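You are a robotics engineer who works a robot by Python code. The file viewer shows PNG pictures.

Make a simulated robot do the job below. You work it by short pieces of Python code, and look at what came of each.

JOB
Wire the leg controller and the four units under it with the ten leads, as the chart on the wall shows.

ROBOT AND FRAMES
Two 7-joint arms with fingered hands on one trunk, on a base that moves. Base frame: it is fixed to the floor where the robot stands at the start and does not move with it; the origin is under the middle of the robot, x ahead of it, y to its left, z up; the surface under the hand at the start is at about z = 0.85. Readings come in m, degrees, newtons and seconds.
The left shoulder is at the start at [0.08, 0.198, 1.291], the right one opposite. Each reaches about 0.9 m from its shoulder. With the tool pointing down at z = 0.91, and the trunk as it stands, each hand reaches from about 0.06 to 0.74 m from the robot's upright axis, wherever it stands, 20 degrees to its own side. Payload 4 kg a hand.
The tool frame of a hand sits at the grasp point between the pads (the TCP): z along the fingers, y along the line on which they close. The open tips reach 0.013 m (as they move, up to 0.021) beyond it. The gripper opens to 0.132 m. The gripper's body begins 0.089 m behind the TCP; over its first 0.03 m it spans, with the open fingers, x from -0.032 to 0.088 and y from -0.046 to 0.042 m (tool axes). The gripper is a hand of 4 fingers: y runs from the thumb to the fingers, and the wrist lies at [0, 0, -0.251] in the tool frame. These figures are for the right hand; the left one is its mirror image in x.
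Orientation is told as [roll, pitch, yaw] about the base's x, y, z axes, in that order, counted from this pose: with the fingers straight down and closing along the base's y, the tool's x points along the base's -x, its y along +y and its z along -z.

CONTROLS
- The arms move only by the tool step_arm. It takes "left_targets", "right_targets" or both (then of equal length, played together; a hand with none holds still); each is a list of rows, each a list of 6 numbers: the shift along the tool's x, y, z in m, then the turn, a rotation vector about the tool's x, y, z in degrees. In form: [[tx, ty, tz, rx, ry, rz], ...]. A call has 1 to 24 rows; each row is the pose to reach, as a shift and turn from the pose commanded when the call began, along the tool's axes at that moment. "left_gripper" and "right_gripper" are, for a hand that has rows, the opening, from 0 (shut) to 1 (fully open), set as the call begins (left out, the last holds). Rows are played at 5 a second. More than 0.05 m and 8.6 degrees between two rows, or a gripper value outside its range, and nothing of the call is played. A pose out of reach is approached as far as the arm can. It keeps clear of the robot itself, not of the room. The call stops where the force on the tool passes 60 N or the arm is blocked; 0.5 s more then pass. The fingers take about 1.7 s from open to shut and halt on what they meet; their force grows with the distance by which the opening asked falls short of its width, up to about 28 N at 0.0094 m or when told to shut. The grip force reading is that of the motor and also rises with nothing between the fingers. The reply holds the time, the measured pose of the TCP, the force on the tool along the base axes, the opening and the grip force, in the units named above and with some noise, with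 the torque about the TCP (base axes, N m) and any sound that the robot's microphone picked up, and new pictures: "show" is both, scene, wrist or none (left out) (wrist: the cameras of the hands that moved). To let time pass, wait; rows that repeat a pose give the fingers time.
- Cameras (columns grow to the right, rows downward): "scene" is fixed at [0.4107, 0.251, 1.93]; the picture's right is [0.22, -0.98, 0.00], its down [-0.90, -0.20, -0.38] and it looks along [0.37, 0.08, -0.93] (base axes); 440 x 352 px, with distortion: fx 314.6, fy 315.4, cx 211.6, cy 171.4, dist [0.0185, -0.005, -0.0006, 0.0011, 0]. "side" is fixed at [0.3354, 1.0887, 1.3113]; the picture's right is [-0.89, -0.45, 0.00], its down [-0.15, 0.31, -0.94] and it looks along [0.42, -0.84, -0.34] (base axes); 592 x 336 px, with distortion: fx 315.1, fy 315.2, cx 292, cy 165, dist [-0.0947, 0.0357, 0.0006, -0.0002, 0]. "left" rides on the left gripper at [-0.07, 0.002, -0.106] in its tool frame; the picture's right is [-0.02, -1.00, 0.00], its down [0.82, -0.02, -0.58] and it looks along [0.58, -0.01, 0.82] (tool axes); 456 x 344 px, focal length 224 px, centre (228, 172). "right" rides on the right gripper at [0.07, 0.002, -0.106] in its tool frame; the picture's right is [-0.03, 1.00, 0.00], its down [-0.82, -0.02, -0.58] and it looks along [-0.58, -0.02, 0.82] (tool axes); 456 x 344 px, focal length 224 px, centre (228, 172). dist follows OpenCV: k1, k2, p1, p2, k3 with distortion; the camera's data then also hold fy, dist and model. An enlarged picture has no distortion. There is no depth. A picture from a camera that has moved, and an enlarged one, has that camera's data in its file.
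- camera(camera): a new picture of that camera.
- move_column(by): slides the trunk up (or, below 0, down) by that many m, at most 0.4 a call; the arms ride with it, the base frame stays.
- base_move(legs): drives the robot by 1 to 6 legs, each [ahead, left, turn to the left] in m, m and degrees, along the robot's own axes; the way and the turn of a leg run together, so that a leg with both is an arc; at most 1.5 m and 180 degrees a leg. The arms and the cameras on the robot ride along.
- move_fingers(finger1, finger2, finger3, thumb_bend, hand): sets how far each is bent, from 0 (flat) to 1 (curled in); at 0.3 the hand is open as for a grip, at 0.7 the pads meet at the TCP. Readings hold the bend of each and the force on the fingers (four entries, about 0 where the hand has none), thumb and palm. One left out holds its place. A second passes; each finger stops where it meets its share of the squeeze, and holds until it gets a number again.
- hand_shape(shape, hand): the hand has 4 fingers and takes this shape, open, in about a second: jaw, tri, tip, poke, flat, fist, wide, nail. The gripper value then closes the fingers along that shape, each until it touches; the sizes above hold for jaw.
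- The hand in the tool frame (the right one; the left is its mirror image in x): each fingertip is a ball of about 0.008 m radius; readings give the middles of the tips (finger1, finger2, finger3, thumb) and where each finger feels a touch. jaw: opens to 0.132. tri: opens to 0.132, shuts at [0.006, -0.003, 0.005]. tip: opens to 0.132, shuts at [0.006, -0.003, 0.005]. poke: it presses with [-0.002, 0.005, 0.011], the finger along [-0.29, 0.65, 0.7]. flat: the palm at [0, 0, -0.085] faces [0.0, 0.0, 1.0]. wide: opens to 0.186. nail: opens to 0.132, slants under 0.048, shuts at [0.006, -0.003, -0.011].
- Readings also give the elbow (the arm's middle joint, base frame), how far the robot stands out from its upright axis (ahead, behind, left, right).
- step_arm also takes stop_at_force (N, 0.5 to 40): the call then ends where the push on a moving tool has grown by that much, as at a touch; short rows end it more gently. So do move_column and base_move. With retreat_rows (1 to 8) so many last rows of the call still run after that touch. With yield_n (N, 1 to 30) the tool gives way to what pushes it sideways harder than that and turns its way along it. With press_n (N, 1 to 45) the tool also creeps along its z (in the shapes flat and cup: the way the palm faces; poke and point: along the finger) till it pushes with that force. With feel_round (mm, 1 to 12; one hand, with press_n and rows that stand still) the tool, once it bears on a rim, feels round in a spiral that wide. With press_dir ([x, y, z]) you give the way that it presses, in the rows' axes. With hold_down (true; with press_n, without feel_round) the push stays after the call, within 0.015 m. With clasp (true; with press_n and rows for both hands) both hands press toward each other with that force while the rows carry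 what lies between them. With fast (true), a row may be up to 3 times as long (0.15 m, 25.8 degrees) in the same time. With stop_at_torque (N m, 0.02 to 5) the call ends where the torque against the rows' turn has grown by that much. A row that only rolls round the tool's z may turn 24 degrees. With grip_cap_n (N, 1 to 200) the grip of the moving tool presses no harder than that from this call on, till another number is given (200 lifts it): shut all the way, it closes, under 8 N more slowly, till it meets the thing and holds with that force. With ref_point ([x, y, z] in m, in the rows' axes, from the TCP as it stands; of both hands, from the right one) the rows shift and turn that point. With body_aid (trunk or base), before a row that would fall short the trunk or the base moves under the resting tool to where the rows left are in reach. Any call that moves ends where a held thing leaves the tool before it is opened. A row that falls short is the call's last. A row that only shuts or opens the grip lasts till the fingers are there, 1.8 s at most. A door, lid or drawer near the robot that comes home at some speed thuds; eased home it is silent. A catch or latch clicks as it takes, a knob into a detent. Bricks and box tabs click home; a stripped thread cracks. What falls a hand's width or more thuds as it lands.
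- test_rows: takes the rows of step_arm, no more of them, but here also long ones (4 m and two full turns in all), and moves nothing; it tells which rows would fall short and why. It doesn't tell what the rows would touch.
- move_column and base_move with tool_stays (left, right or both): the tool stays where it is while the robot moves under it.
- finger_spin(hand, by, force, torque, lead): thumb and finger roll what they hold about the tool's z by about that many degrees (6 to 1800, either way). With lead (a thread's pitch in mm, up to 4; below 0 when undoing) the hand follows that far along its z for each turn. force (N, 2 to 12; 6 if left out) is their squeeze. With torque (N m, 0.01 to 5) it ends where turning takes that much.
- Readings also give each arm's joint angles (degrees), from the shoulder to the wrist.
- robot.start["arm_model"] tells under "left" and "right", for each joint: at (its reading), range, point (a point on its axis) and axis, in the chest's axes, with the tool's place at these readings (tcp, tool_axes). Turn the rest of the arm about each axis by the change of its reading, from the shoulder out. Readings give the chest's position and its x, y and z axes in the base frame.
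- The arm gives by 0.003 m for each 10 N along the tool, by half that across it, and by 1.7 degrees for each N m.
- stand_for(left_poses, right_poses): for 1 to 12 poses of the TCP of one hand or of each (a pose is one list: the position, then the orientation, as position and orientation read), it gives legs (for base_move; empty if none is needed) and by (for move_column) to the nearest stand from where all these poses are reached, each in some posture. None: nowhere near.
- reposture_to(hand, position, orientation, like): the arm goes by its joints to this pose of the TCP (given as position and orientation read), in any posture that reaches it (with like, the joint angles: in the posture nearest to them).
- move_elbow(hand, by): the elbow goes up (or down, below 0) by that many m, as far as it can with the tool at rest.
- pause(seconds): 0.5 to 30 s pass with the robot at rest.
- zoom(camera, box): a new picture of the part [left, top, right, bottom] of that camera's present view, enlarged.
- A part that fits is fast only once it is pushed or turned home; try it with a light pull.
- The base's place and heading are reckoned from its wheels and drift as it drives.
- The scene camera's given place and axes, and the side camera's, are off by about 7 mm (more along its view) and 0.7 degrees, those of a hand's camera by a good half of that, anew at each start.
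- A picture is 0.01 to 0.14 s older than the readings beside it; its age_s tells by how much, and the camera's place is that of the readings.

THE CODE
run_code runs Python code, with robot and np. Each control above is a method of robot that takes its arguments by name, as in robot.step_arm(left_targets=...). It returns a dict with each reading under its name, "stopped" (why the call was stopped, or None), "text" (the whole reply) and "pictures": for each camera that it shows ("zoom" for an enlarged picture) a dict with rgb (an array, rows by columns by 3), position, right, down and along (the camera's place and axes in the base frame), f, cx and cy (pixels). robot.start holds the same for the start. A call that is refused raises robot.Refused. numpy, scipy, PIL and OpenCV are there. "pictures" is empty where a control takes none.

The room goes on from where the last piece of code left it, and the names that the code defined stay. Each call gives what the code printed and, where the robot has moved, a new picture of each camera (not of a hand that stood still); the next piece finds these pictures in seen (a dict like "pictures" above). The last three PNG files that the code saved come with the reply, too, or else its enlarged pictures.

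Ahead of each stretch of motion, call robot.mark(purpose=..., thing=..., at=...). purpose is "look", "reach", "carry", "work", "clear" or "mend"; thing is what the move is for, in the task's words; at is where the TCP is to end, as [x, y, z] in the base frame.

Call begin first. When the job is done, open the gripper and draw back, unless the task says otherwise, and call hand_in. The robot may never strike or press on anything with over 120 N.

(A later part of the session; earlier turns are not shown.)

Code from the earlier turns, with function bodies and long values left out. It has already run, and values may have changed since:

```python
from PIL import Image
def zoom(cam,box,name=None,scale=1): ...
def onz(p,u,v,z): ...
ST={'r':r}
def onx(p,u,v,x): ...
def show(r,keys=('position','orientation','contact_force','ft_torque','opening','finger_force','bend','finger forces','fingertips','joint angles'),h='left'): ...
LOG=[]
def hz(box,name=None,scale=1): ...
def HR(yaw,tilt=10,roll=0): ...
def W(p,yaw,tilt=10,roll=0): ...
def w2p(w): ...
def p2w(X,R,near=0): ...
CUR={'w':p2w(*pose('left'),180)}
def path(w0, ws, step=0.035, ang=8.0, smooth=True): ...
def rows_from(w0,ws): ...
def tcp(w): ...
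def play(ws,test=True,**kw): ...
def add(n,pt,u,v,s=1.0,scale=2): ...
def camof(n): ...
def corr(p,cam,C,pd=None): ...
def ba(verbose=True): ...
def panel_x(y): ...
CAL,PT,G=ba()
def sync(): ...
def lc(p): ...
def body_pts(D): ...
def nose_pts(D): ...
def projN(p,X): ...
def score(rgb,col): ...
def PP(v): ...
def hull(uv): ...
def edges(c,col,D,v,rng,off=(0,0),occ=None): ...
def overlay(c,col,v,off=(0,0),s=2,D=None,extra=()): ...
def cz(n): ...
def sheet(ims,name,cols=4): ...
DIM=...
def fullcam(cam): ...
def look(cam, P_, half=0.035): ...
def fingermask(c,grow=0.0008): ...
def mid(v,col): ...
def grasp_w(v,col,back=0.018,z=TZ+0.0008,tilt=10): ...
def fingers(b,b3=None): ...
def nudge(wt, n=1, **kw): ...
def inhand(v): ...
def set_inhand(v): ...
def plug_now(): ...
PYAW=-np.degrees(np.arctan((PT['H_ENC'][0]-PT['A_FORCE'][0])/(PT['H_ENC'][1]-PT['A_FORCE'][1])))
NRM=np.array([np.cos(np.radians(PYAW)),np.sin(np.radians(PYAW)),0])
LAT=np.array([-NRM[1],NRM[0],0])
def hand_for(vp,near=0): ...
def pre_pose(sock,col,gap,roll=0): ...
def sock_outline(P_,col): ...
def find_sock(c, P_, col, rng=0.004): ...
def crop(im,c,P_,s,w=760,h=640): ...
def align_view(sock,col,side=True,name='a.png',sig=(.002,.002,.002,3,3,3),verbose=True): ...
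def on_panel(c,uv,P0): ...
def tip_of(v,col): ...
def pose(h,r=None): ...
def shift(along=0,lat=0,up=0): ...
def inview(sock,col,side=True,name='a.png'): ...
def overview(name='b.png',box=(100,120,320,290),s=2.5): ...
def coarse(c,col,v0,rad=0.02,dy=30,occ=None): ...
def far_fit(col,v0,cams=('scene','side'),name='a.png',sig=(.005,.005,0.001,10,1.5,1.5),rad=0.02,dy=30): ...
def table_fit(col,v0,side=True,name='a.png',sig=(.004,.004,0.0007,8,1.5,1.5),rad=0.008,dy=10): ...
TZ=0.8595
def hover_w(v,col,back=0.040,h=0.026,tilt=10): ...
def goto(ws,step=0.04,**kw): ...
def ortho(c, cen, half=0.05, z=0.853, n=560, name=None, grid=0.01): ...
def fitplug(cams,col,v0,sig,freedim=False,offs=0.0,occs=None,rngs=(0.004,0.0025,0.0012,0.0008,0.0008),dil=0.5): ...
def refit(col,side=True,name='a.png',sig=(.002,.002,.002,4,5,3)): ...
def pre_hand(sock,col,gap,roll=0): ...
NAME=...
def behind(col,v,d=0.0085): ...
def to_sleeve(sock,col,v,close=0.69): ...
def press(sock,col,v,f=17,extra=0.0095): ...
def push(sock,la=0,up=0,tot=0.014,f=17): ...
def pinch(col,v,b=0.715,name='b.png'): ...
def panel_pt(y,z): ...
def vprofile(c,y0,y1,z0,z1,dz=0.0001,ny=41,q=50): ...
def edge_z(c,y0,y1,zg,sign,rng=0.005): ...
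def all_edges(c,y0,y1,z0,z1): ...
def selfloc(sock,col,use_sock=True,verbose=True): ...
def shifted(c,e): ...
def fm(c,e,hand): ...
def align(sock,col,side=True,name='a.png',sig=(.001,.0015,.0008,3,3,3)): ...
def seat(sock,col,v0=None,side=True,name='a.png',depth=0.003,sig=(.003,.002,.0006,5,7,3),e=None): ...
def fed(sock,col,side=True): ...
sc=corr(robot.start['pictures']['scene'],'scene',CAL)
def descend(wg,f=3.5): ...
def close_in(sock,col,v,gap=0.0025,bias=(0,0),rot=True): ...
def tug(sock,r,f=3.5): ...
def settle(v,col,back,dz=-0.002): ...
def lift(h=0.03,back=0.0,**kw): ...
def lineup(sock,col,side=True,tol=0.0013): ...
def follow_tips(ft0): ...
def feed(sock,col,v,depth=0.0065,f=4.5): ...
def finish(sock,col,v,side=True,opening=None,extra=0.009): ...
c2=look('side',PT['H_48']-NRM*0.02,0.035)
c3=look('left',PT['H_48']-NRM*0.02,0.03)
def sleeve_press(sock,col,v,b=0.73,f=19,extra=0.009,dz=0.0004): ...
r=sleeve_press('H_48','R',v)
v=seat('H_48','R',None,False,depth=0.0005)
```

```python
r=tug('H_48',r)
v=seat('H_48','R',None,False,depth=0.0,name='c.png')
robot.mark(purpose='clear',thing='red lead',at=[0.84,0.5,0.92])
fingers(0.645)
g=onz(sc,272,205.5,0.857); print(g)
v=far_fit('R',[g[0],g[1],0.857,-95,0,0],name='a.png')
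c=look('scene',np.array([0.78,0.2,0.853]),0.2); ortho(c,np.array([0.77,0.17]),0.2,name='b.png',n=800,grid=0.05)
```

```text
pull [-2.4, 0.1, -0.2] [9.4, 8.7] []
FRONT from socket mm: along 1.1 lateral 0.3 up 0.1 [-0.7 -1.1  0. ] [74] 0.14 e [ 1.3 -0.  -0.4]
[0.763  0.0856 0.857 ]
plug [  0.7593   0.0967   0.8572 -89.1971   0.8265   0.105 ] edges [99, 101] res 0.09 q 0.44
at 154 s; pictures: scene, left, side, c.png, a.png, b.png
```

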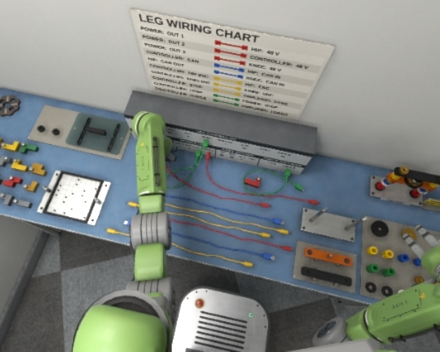

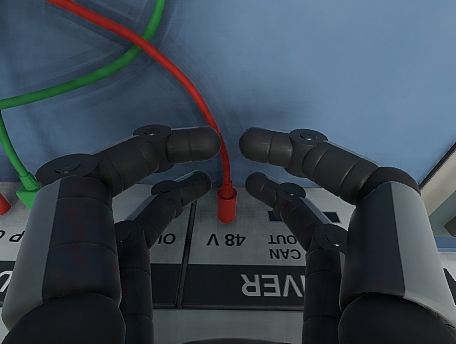

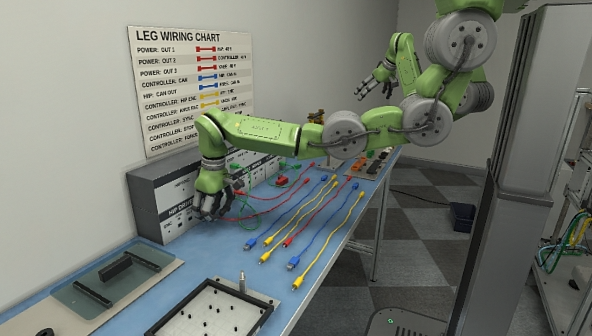

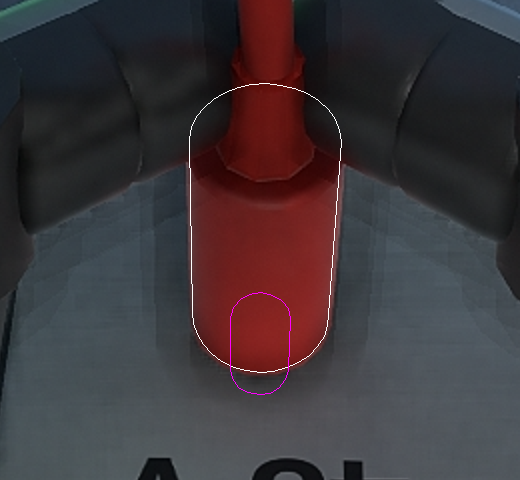

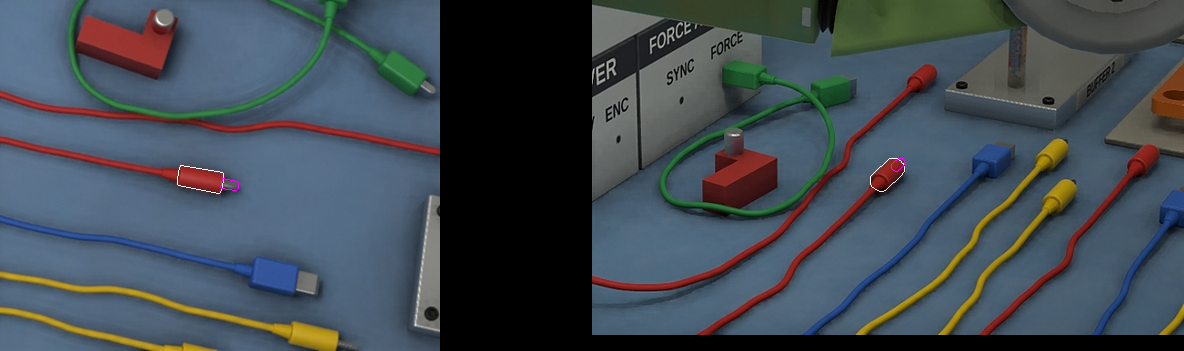

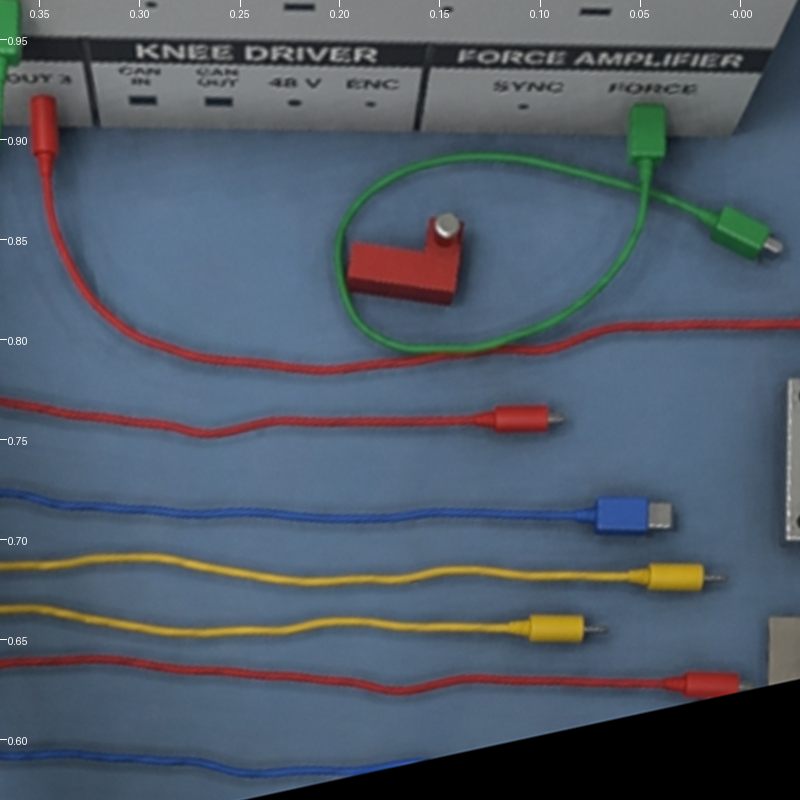

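```python
def tug(sock,r,f=3.5):
    m=CUR['w'].copy();f0=max(0,-r['left_contact_force'][0]);d=f0/1400+0.006
    robot.mark(purpose='work',thing='light pull on plug in '+NAME[sock],at=tcp(m+shift(-0.002)))
    n=int(np.ceil(d/0.003))
    r=play([m+shift(-d*(k+1)/n) for k in range(n)],test=False,stop_at_force=f); print('pull',r['left_contact_force'],r['left_finger forces'][1:3],[l for l in r['text'].split('\n') if 'heard' in l]); return r
def descend(wg,f=3.5):
    m=sync();up=np.array([0,0,1,0,0,0.])
    P=path(m,[wg+up*0.014,wg+up*0.004],step=0.014)+[wg+up*0.001,wg-up*0.0015,wg-up*0.004]
    r=play(P,test=False,stop_at_force=f)
    print('down at',CUR['m'],r['left_contact_force'],r['left_finger forces'],r.get('left_touch'))
    return r
wh=hover_w(v,'R',tilt=8)
robot.mark(purpose='reach',thing='red lead for OUT 1 - HIP 48 V, second plug',at=tcp(grasp_w(v,'R')))
m=sync(); r=goto([m+[-0.004,0,0.045,0,0,0],W([0.765,0.46,0.95],-10,8),W([0.755,0.27,0.94],-55,8),wh+[0,0.01,0.012,0,0,0],wh],step=0.04); print(CUR['m'])
v=table_fit('R',v,name='b.png')
wg=grasp_w(v,'R',0.0195,TZ,8); r=descend(wg)
v=table_fit('R',v,rad=0.004); print(inhand(v))
```

```text
[  0.7589   0.1354   0.8855 -89.3246   7.793   -0.1611]
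plug [  0.7597   0.0959   0.8576 -88.8641   2.6115   0.1202] edges [99, 63] res 0.18 offs [-0.2  1.1]
STOPPED stopped in row 6 (left hand): the force on the tool changed by as much as was asked; the commanded pose now lies on the row's line, as far along as the tool got
down at [  0.7569   0.1139   0.8598 -88.9195   8.3344  -0.1103] [0.1, -0.3, 0.5] [0.0, 0.0, 0.2, 0.1, 0.0, 0.0] None
plug [  0.7595   0.0963   0.8576 -89.0158   2.1648   0.1373] edges [80, 37] res 0.16 offs [0.2 0.9]
(array([ 0.0177,  0.0023, -0.0022]), np.float64(-0.09638344266045351))
at 160 s; pictures: scene, left, side, b.png, a.png
```

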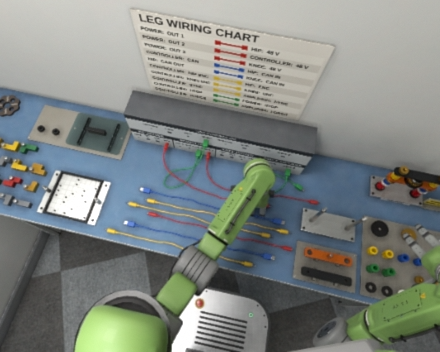

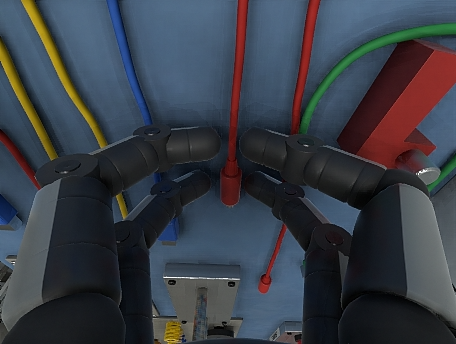

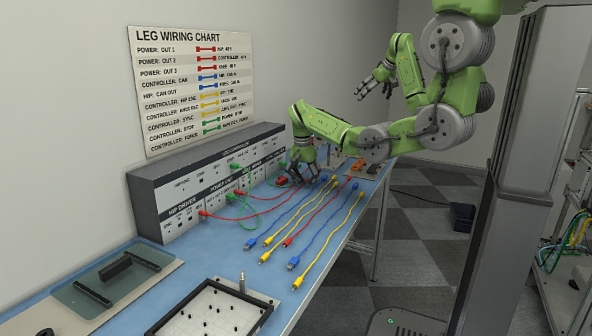

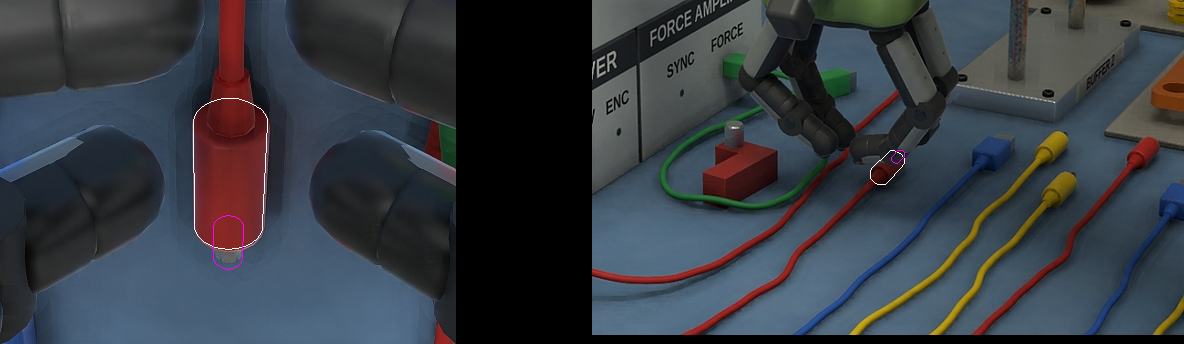

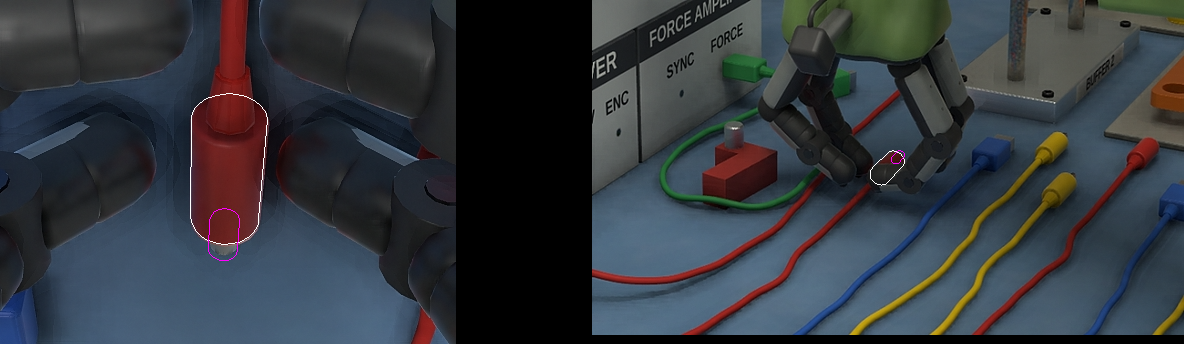

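```python
import inspect
print(DIM)
robot.mark(purpose='reach',thing='red lead, free plug for P_1',at=tcp(sync()))
v=pinch('R',v,0.725)
```

```text
{'G': {'L': 0.0251, 'W': 0.0166, 'H': 0.012, 'nl': 0.0083, 'nw': 0.012, 'nh': 0.0045, 'box': True}, 'B': {'L': 0.025, 'W': 0.0168, 'H': 0.012, 'nl': 0.013, 'nw': 0.012, 'nh': 0.0085, 'box': True}, 'R': {'L': 0.0255, 'W': 0.0125, 'H': 0.0125, 'nl': 0.0095, 'nw': 0.0055, 'nh': 0.0055, 'box': False}, 'Y': {'L': 0.0257, 'W': 0.0126, 'H': 0.0126, 'nl': 0.014, 'nw': 0.0035, 'nh': 0.0035, 'box': False}}
pinch [0.0, 7.2, 6.5, 0.1, 0.0, 0.1] [[0.0188, 0.0102, 0.0061], [0.0179, -0.0109, 0.006]] [-0.3, 0.3, 2.3]
plug [  0.7584   0.0968   0.8572 -89.3135   1.844    0.2632] edges [46, 22] res 0.19 offs [2.1 0.4]
inhand (array([ 0.0172,  0.0003, -0.003 ]), np.float64(-0.5044177459756725))
at 161 s; pictures: scene, side, b.png
```

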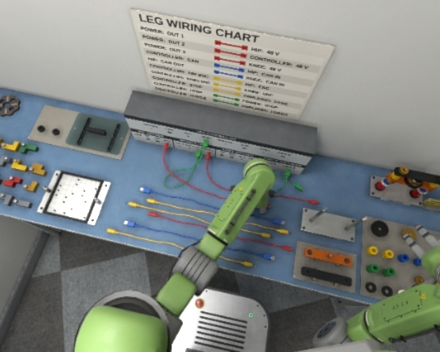

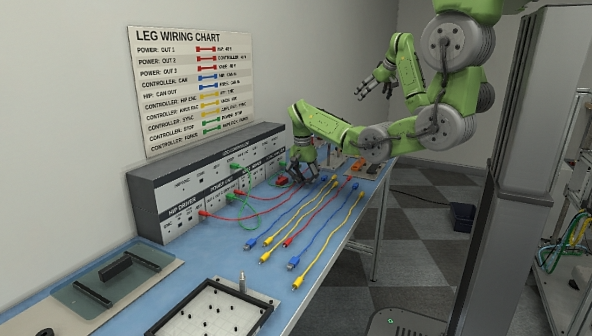

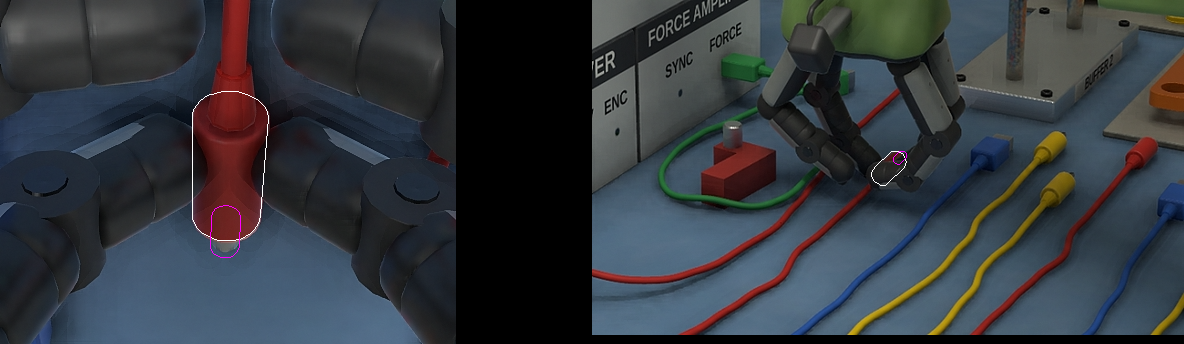

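```python
sc,s=overview('b.png',(130,120,270,232),2.2)
p=zoom('side',(170,130,330,250),'a.png',2)
print(PT['P_1'],pre_hand('P_1','R',0.009))
```

```text
[0.9087 0.4566 0.8812] [ 0.8731  0.4567  0.8848 -0.3939  6.5326 -0.    ]
at 161 s; pictures: b.png, a.png
```

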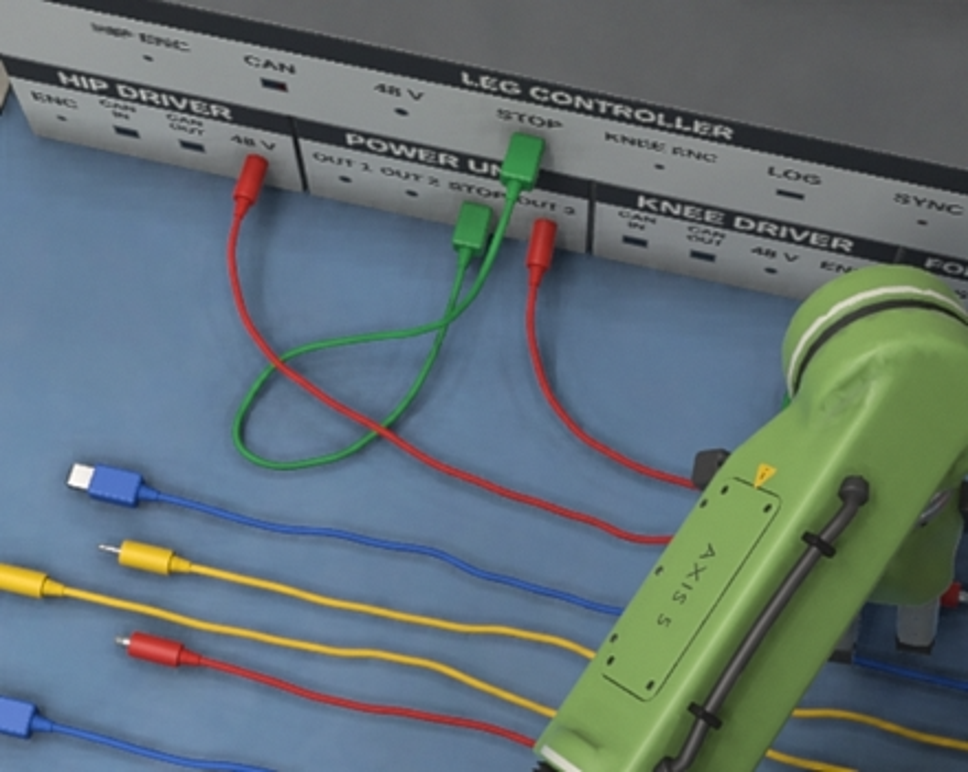

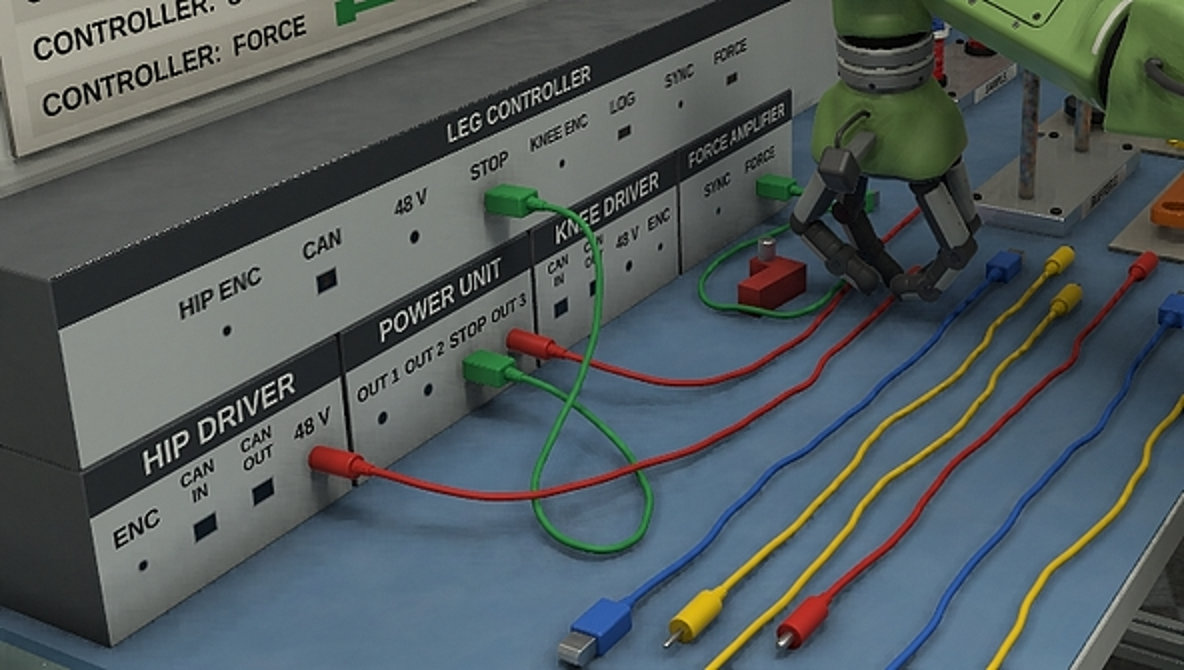

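```python
wt=pre_hand('P_1','R',0.010)
robot.mark(purpose='carry',thing='red lead plug to POWER OUT 1',at=tcp(wt))
m=sync()
ws=[m+[0,0.004,0.035,0,0,0],W([0.762,0.25,0.945],-62,7),W([0.775,0.40,0.955],-25,7),W([0.81,0.468,0.925],-2,wt[4]),wt+shift(-0.015,0.003,0.006),wt]
r=goto(ws,step=0.04); show(r,('contact_force','finger forces','fingertips'))
v,S=align('P_1','R')
```

```text
t 164.6 stopped: None
   contact_force [0.3, -0.1, -0.5]
   finger forces [0.0, 5.8, 5.8, 0.0, 0.0, 0.0]
   fingertips [[-0.0182, 0.0126, -0.0106], [0.0188, 0.0102, 0.0061], [0.0179, -0.0109, 0.006], [-0.0181, -0.012, -0.0109]]
selfloc [0.17, -0.3, ('sock', np.float64(0.51))] area 1.1 e mm [ 1.5 -1.  -0.7]
angles [-0.   1.2  0.7] moved in hand [ 0.2  0.5 -0.4] [0.8 1.3 0. ] [44, 9] 0.18 side off [-0.2  0.4]
TIP from socket mm: along -8.1 lateral 1.1 up -0.2
at 165 s; pictures: scene, left, side, a.png
```

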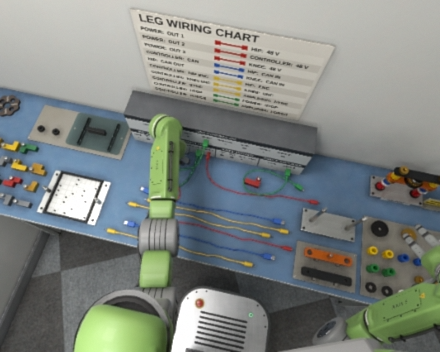

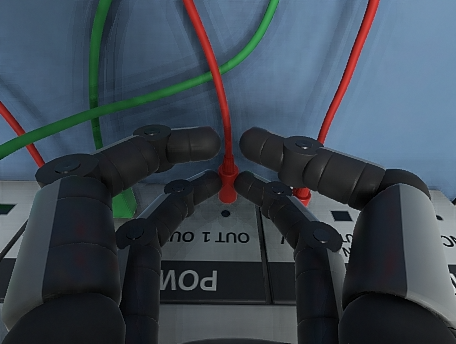

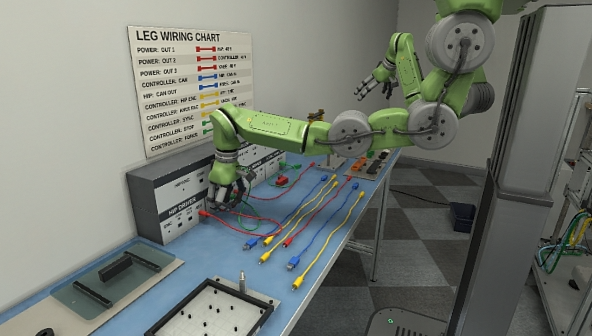

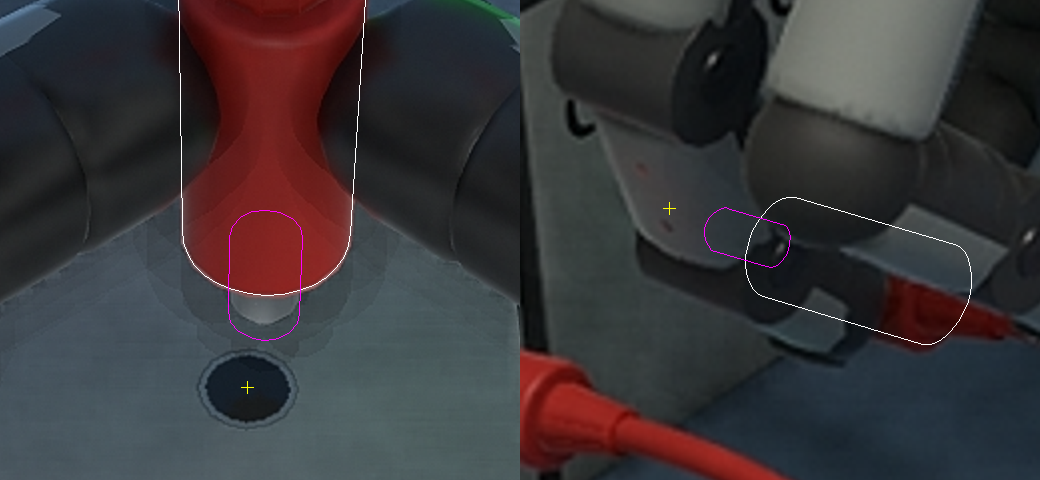

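```python
close_in('P_1','R',v,0.0035)
v,S=align('P_1','R')
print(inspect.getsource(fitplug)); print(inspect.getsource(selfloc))
```

```text
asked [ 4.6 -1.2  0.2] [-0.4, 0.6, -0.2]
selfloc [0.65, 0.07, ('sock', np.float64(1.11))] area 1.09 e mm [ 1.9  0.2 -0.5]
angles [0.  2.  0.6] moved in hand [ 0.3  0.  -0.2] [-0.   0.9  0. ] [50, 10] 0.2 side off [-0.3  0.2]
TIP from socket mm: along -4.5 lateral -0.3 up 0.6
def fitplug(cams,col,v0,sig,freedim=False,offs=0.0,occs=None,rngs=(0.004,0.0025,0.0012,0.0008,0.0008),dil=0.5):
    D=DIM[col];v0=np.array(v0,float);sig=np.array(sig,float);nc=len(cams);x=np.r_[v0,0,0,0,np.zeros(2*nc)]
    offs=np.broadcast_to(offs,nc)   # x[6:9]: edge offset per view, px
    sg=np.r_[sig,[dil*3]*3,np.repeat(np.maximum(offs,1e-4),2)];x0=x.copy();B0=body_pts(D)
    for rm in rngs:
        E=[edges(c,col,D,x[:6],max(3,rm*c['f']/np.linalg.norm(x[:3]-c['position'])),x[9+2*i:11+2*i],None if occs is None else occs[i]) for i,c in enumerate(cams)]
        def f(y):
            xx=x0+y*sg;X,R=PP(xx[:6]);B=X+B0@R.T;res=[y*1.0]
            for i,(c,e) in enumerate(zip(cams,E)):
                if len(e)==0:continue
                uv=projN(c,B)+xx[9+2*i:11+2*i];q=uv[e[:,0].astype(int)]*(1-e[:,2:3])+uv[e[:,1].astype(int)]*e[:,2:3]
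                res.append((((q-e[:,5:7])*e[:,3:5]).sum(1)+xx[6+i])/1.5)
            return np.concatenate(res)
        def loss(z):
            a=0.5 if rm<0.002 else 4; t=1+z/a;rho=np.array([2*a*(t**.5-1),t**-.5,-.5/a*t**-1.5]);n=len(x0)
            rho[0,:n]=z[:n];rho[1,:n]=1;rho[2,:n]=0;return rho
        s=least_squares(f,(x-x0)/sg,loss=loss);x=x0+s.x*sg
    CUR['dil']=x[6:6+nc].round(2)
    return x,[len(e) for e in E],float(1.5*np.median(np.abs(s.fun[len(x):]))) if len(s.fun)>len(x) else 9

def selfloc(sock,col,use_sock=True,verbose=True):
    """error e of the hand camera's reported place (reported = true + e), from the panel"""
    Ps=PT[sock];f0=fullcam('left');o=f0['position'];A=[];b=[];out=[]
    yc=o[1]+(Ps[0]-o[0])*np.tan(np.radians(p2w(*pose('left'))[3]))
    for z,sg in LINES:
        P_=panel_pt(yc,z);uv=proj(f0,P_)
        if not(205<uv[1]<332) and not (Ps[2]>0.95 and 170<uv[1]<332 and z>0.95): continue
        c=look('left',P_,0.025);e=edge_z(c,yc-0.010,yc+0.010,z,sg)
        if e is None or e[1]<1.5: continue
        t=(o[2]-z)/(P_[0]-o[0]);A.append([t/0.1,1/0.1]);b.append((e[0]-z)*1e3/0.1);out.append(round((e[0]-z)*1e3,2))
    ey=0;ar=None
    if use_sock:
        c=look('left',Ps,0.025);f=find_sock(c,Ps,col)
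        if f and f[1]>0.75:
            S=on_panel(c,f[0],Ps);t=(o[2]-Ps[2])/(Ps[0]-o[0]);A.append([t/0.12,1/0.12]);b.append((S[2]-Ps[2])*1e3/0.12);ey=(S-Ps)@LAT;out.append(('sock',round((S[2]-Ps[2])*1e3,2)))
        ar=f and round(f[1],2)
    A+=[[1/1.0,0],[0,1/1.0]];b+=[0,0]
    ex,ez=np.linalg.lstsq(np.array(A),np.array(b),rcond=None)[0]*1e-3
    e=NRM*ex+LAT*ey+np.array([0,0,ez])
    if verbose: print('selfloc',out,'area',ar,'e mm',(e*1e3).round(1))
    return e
at 166 s; pictures: scene, left, side, a.png
```

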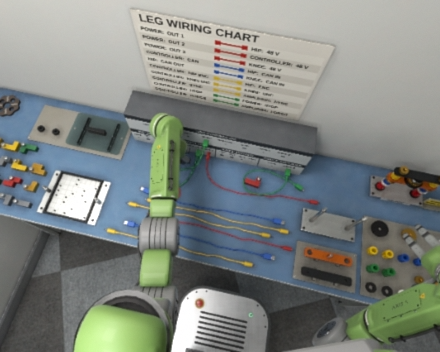

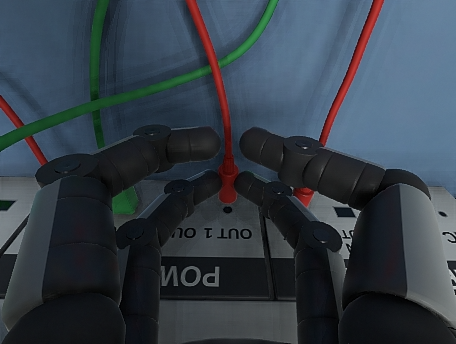

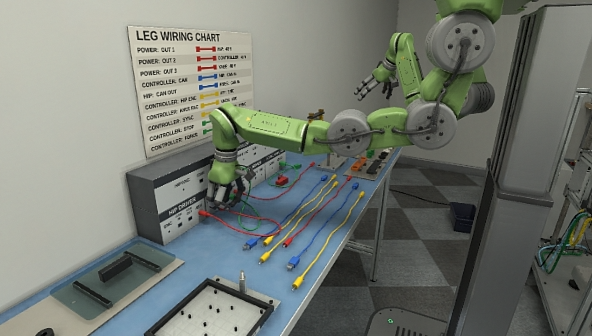

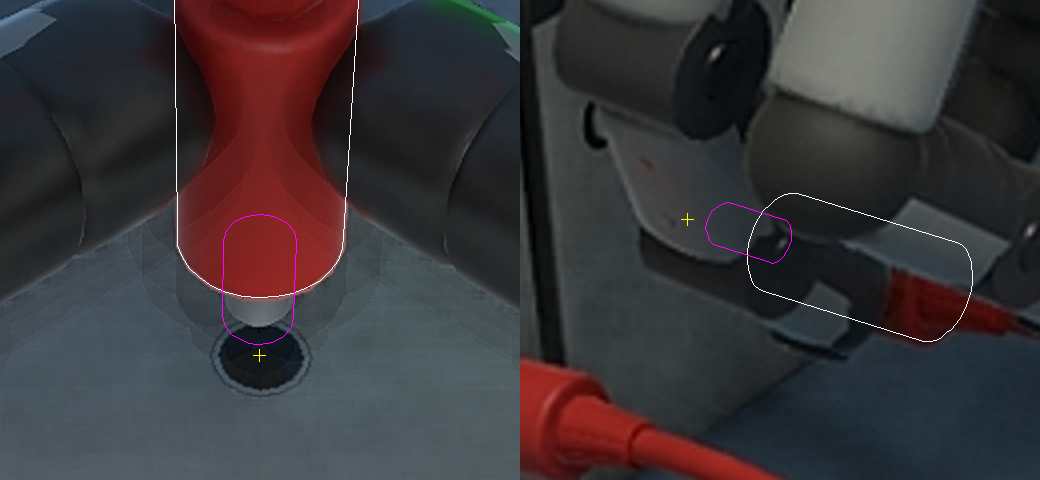

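```python
v2=v.copy(); v2[2]-=0.0004
r=feed('P_1','R',v2,f=5)
v=fed('P_1','R')
```

```text
STOPPED stopped in row 3 (left hand): the held thing left the tool; the commanded pose is now the measured one
feed [-0.3, 0.2, 0.6] [0.0, 0.1] moved [ 5.5 -0.  -0.7] asked [11.   0.1 -0.2]
FRONT from socket mm: along -7.7 lateral -0.3 up -0.3 [0.5 1.9 0.7] [1, 0] 0.03 e [ 1.3 -0.  -0.5]
at 167 s; pictures: scene, left, side, a.png
```

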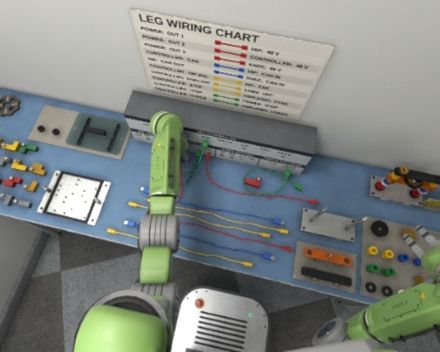

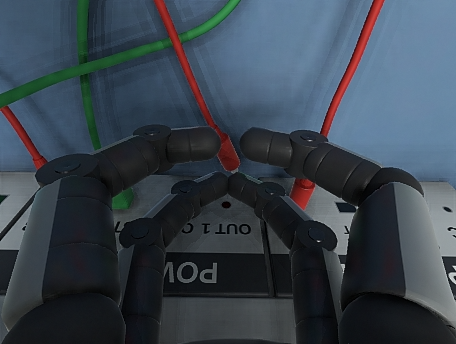

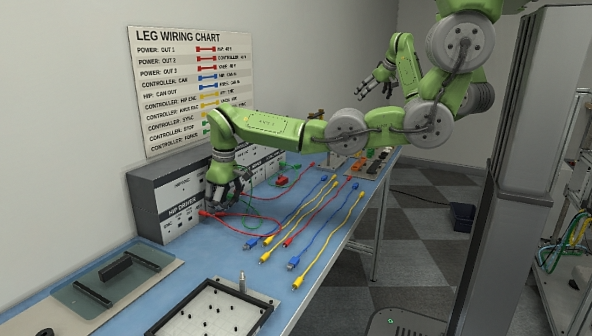

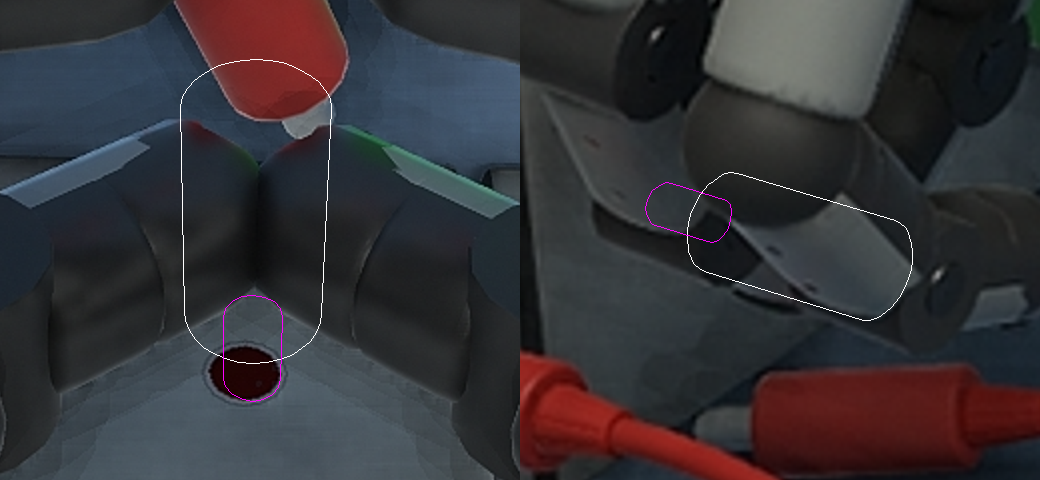

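```python
show(ST['r'])
print(pose('right'))
p=zoom('scene',(270,140,440,276),'b.png',2.2)
c=zoom('right',(0,0,456,344),'c.png',2)
vf=table_fit('R',np.r_[0.885,0.462,0.8572,20,0,0],rad=0.012,dy=20)
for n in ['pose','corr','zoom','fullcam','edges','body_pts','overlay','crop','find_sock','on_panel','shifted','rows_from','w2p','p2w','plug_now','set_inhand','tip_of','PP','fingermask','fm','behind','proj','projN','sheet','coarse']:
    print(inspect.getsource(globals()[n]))
```

```text
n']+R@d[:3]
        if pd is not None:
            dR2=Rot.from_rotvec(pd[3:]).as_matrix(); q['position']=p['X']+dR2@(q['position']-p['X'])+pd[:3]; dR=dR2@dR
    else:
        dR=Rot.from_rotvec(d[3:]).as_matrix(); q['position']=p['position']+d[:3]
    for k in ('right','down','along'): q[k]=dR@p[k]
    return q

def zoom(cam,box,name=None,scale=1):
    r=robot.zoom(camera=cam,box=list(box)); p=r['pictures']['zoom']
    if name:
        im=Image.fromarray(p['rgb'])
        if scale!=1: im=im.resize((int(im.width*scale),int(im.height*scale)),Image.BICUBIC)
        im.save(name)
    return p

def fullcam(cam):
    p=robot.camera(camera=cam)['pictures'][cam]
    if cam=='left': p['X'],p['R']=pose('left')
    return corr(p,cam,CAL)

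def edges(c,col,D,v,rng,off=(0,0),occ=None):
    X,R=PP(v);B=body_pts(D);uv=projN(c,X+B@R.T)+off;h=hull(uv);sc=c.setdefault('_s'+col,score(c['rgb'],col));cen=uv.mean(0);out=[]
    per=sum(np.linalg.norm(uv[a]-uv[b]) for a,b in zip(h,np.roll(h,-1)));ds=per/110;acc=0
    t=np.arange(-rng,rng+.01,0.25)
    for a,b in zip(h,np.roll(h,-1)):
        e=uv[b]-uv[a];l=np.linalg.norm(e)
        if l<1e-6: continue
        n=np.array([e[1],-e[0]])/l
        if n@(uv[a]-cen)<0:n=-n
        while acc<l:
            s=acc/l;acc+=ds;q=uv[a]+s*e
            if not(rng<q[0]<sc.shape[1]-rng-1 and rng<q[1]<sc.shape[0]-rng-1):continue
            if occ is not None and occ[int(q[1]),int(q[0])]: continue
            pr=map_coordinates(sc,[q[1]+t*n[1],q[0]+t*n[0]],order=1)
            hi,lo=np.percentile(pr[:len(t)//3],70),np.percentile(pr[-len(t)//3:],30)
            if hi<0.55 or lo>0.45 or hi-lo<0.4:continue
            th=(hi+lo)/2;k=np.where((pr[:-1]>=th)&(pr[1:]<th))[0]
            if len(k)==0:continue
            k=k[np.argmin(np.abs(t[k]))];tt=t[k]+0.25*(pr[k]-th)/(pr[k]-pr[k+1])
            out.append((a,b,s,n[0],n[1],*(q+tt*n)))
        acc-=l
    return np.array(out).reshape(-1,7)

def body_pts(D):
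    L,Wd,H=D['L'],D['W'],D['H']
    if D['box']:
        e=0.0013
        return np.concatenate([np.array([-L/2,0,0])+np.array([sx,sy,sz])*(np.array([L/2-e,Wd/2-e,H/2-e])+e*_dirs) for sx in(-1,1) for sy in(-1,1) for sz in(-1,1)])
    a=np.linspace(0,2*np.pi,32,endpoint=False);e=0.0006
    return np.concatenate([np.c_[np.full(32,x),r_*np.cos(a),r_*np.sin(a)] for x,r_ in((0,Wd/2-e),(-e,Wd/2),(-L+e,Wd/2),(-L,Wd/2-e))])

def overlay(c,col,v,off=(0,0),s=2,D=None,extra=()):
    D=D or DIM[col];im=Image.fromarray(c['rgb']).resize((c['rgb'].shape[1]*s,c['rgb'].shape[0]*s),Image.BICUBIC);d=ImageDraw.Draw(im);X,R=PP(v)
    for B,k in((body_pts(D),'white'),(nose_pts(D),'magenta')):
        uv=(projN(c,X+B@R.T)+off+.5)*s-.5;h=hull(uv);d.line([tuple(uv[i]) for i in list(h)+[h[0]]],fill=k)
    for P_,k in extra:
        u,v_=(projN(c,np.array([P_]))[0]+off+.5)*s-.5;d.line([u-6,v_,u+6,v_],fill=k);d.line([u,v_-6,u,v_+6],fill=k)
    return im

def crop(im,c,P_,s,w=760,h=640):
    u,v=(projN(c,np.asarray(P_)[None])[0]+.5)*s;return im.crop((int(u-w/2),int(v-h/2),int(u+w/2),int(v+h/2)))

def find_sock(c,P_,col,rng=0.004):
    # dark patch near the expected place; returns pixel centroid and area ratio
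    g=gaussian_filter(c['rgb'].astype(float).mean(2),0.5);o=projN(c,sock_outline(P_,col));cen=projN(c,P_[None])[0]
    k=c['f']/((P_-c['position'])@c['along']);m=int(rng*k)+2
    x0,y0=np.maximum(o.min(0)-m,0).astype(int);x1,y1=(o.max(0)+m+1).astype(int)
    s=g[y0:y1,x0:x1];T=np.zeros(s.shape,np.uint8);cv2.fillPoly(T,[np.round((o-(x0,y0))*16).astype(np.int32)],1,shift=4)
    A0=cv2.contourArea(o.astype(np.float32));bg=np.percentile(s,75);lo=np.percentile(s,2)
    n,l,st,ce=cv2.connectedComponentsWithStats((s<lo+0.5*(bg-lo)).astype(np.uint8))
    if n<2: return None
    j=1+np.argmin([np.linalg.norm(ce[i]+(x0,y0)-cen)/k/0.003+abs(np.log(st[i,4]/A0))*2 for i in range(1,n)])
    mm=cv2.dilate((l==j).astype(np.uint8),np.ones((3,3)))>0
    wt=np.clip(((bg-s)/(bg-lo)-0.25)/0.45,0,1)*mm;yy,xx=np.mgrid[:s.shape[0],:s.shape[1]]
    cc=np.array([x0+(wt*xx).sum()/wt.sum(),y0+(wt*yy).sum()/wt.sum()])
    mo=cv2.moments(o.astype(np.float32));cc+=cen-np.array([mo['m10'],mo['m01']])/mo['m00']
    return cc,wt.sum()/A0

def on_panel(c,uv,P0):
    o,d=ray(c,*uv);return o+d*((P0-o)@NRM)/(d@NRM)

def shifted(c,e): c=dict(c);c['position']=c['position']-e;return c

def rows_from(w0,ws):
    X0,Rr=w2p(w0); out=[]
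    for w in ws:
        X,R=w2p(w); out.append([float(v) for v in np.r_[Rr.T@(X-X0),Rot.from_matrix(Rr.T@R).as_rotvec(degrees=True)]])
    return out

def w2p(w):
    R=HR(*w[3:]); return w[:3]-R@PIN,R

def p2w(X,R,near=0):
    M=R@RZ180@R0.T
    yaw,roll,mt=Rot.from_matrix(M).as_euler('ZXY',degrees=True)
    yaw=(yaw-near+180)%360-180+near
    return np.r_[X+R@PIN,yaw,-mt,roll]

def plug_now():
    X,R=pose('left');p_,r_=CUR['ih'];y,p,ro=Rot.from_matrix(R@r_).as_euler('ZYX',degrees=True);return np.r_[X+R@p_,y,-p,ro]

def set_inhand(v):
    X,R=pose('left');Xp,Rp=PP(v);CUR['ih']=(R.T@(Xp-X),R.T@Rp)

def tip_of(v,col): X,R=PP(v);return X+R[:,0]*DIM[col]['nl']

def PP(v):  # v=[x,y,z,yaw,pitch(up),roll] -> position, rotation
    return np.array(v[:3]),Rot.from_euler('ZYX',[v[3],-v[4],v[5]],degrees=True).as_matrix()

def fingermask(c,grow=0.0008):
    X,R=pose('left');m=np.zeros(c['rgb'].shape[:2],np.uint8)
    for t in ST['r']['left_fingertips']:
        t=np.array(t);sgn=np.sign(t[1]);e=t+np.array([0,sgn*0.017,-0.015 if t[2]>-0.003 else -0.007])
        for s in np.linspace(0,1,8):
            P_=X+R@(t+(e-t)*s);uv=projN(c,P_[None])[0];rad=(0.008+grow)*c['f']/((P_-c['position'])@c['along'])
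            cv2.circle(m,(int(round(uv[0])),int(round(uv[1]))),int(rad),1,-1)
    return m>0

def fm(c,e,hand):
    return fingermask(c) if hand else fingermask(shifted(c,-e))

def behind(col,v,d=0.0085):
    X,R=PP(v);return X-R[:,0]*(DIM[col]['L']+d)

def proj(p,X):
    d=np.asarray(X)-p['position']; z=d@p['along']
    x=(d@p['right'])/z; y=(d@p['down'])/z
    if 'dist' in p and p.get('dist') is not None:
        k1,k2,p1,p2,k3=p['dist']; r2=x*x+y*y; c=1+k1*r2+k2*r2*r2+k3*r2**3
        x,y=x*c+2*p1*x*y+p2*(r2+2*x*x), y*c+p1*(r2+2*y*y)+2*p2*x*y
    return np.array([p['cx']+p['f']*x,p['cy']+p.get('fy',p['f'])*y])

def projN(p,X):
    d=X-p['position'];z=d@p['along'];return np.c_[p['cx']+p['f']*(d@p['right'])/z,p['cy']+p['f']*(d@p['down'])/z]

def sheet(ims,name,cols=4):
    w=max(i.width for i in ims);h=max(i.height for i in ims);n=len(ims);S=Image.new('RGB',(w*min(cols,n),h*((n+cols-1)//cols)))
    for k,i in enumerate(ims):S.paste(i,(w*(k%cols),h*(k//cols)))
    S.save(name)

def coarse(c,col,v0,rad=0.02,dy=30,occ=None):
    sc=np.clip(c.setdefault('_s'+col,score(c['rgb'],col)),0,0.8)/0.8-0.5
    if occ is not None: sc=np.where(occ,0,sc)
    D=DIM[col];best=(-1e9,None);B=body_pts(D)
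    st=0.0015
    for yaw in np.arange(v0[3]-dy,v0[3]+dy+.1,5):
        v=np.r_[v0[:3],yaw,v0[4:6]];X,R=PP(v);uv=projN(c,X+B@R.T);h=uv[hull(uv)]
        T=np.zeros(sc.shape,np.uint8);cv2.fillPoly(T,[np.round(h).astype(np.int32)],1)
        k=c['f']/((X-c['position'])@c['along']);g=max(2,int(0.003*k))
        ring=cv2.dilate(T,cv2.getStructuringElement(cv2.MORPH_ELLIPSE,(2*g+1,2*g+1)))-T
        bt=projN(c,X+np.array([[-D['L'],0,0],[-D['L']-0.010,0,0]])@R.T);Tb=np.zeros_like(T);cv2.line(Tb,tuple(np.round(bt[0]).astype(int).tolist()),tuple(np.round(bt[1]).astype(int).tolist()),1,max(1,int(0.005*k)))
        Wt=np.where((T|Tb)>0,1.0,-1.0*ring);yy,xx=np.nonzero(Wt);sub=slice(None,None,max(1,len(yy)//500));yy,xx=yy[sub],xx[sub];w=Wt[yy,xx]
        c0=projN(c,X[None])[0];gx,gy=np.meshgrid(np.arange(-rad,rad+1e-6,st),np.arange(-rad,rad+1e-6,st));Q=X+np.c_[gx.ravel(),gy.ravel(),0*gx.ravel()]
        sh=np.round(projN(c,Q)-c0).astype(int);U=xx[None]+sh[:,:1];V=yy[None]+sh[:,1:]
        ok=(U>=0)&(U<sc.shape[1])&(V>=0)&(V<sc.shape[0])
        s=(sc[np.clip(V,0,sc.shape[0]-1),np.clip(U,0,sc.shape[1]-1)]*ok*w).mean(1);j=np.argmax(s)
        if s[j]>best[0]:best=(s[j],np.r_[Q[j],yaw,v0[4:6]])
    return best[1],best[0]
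at 167 s; pictures: b.png, c.png, a.png
```

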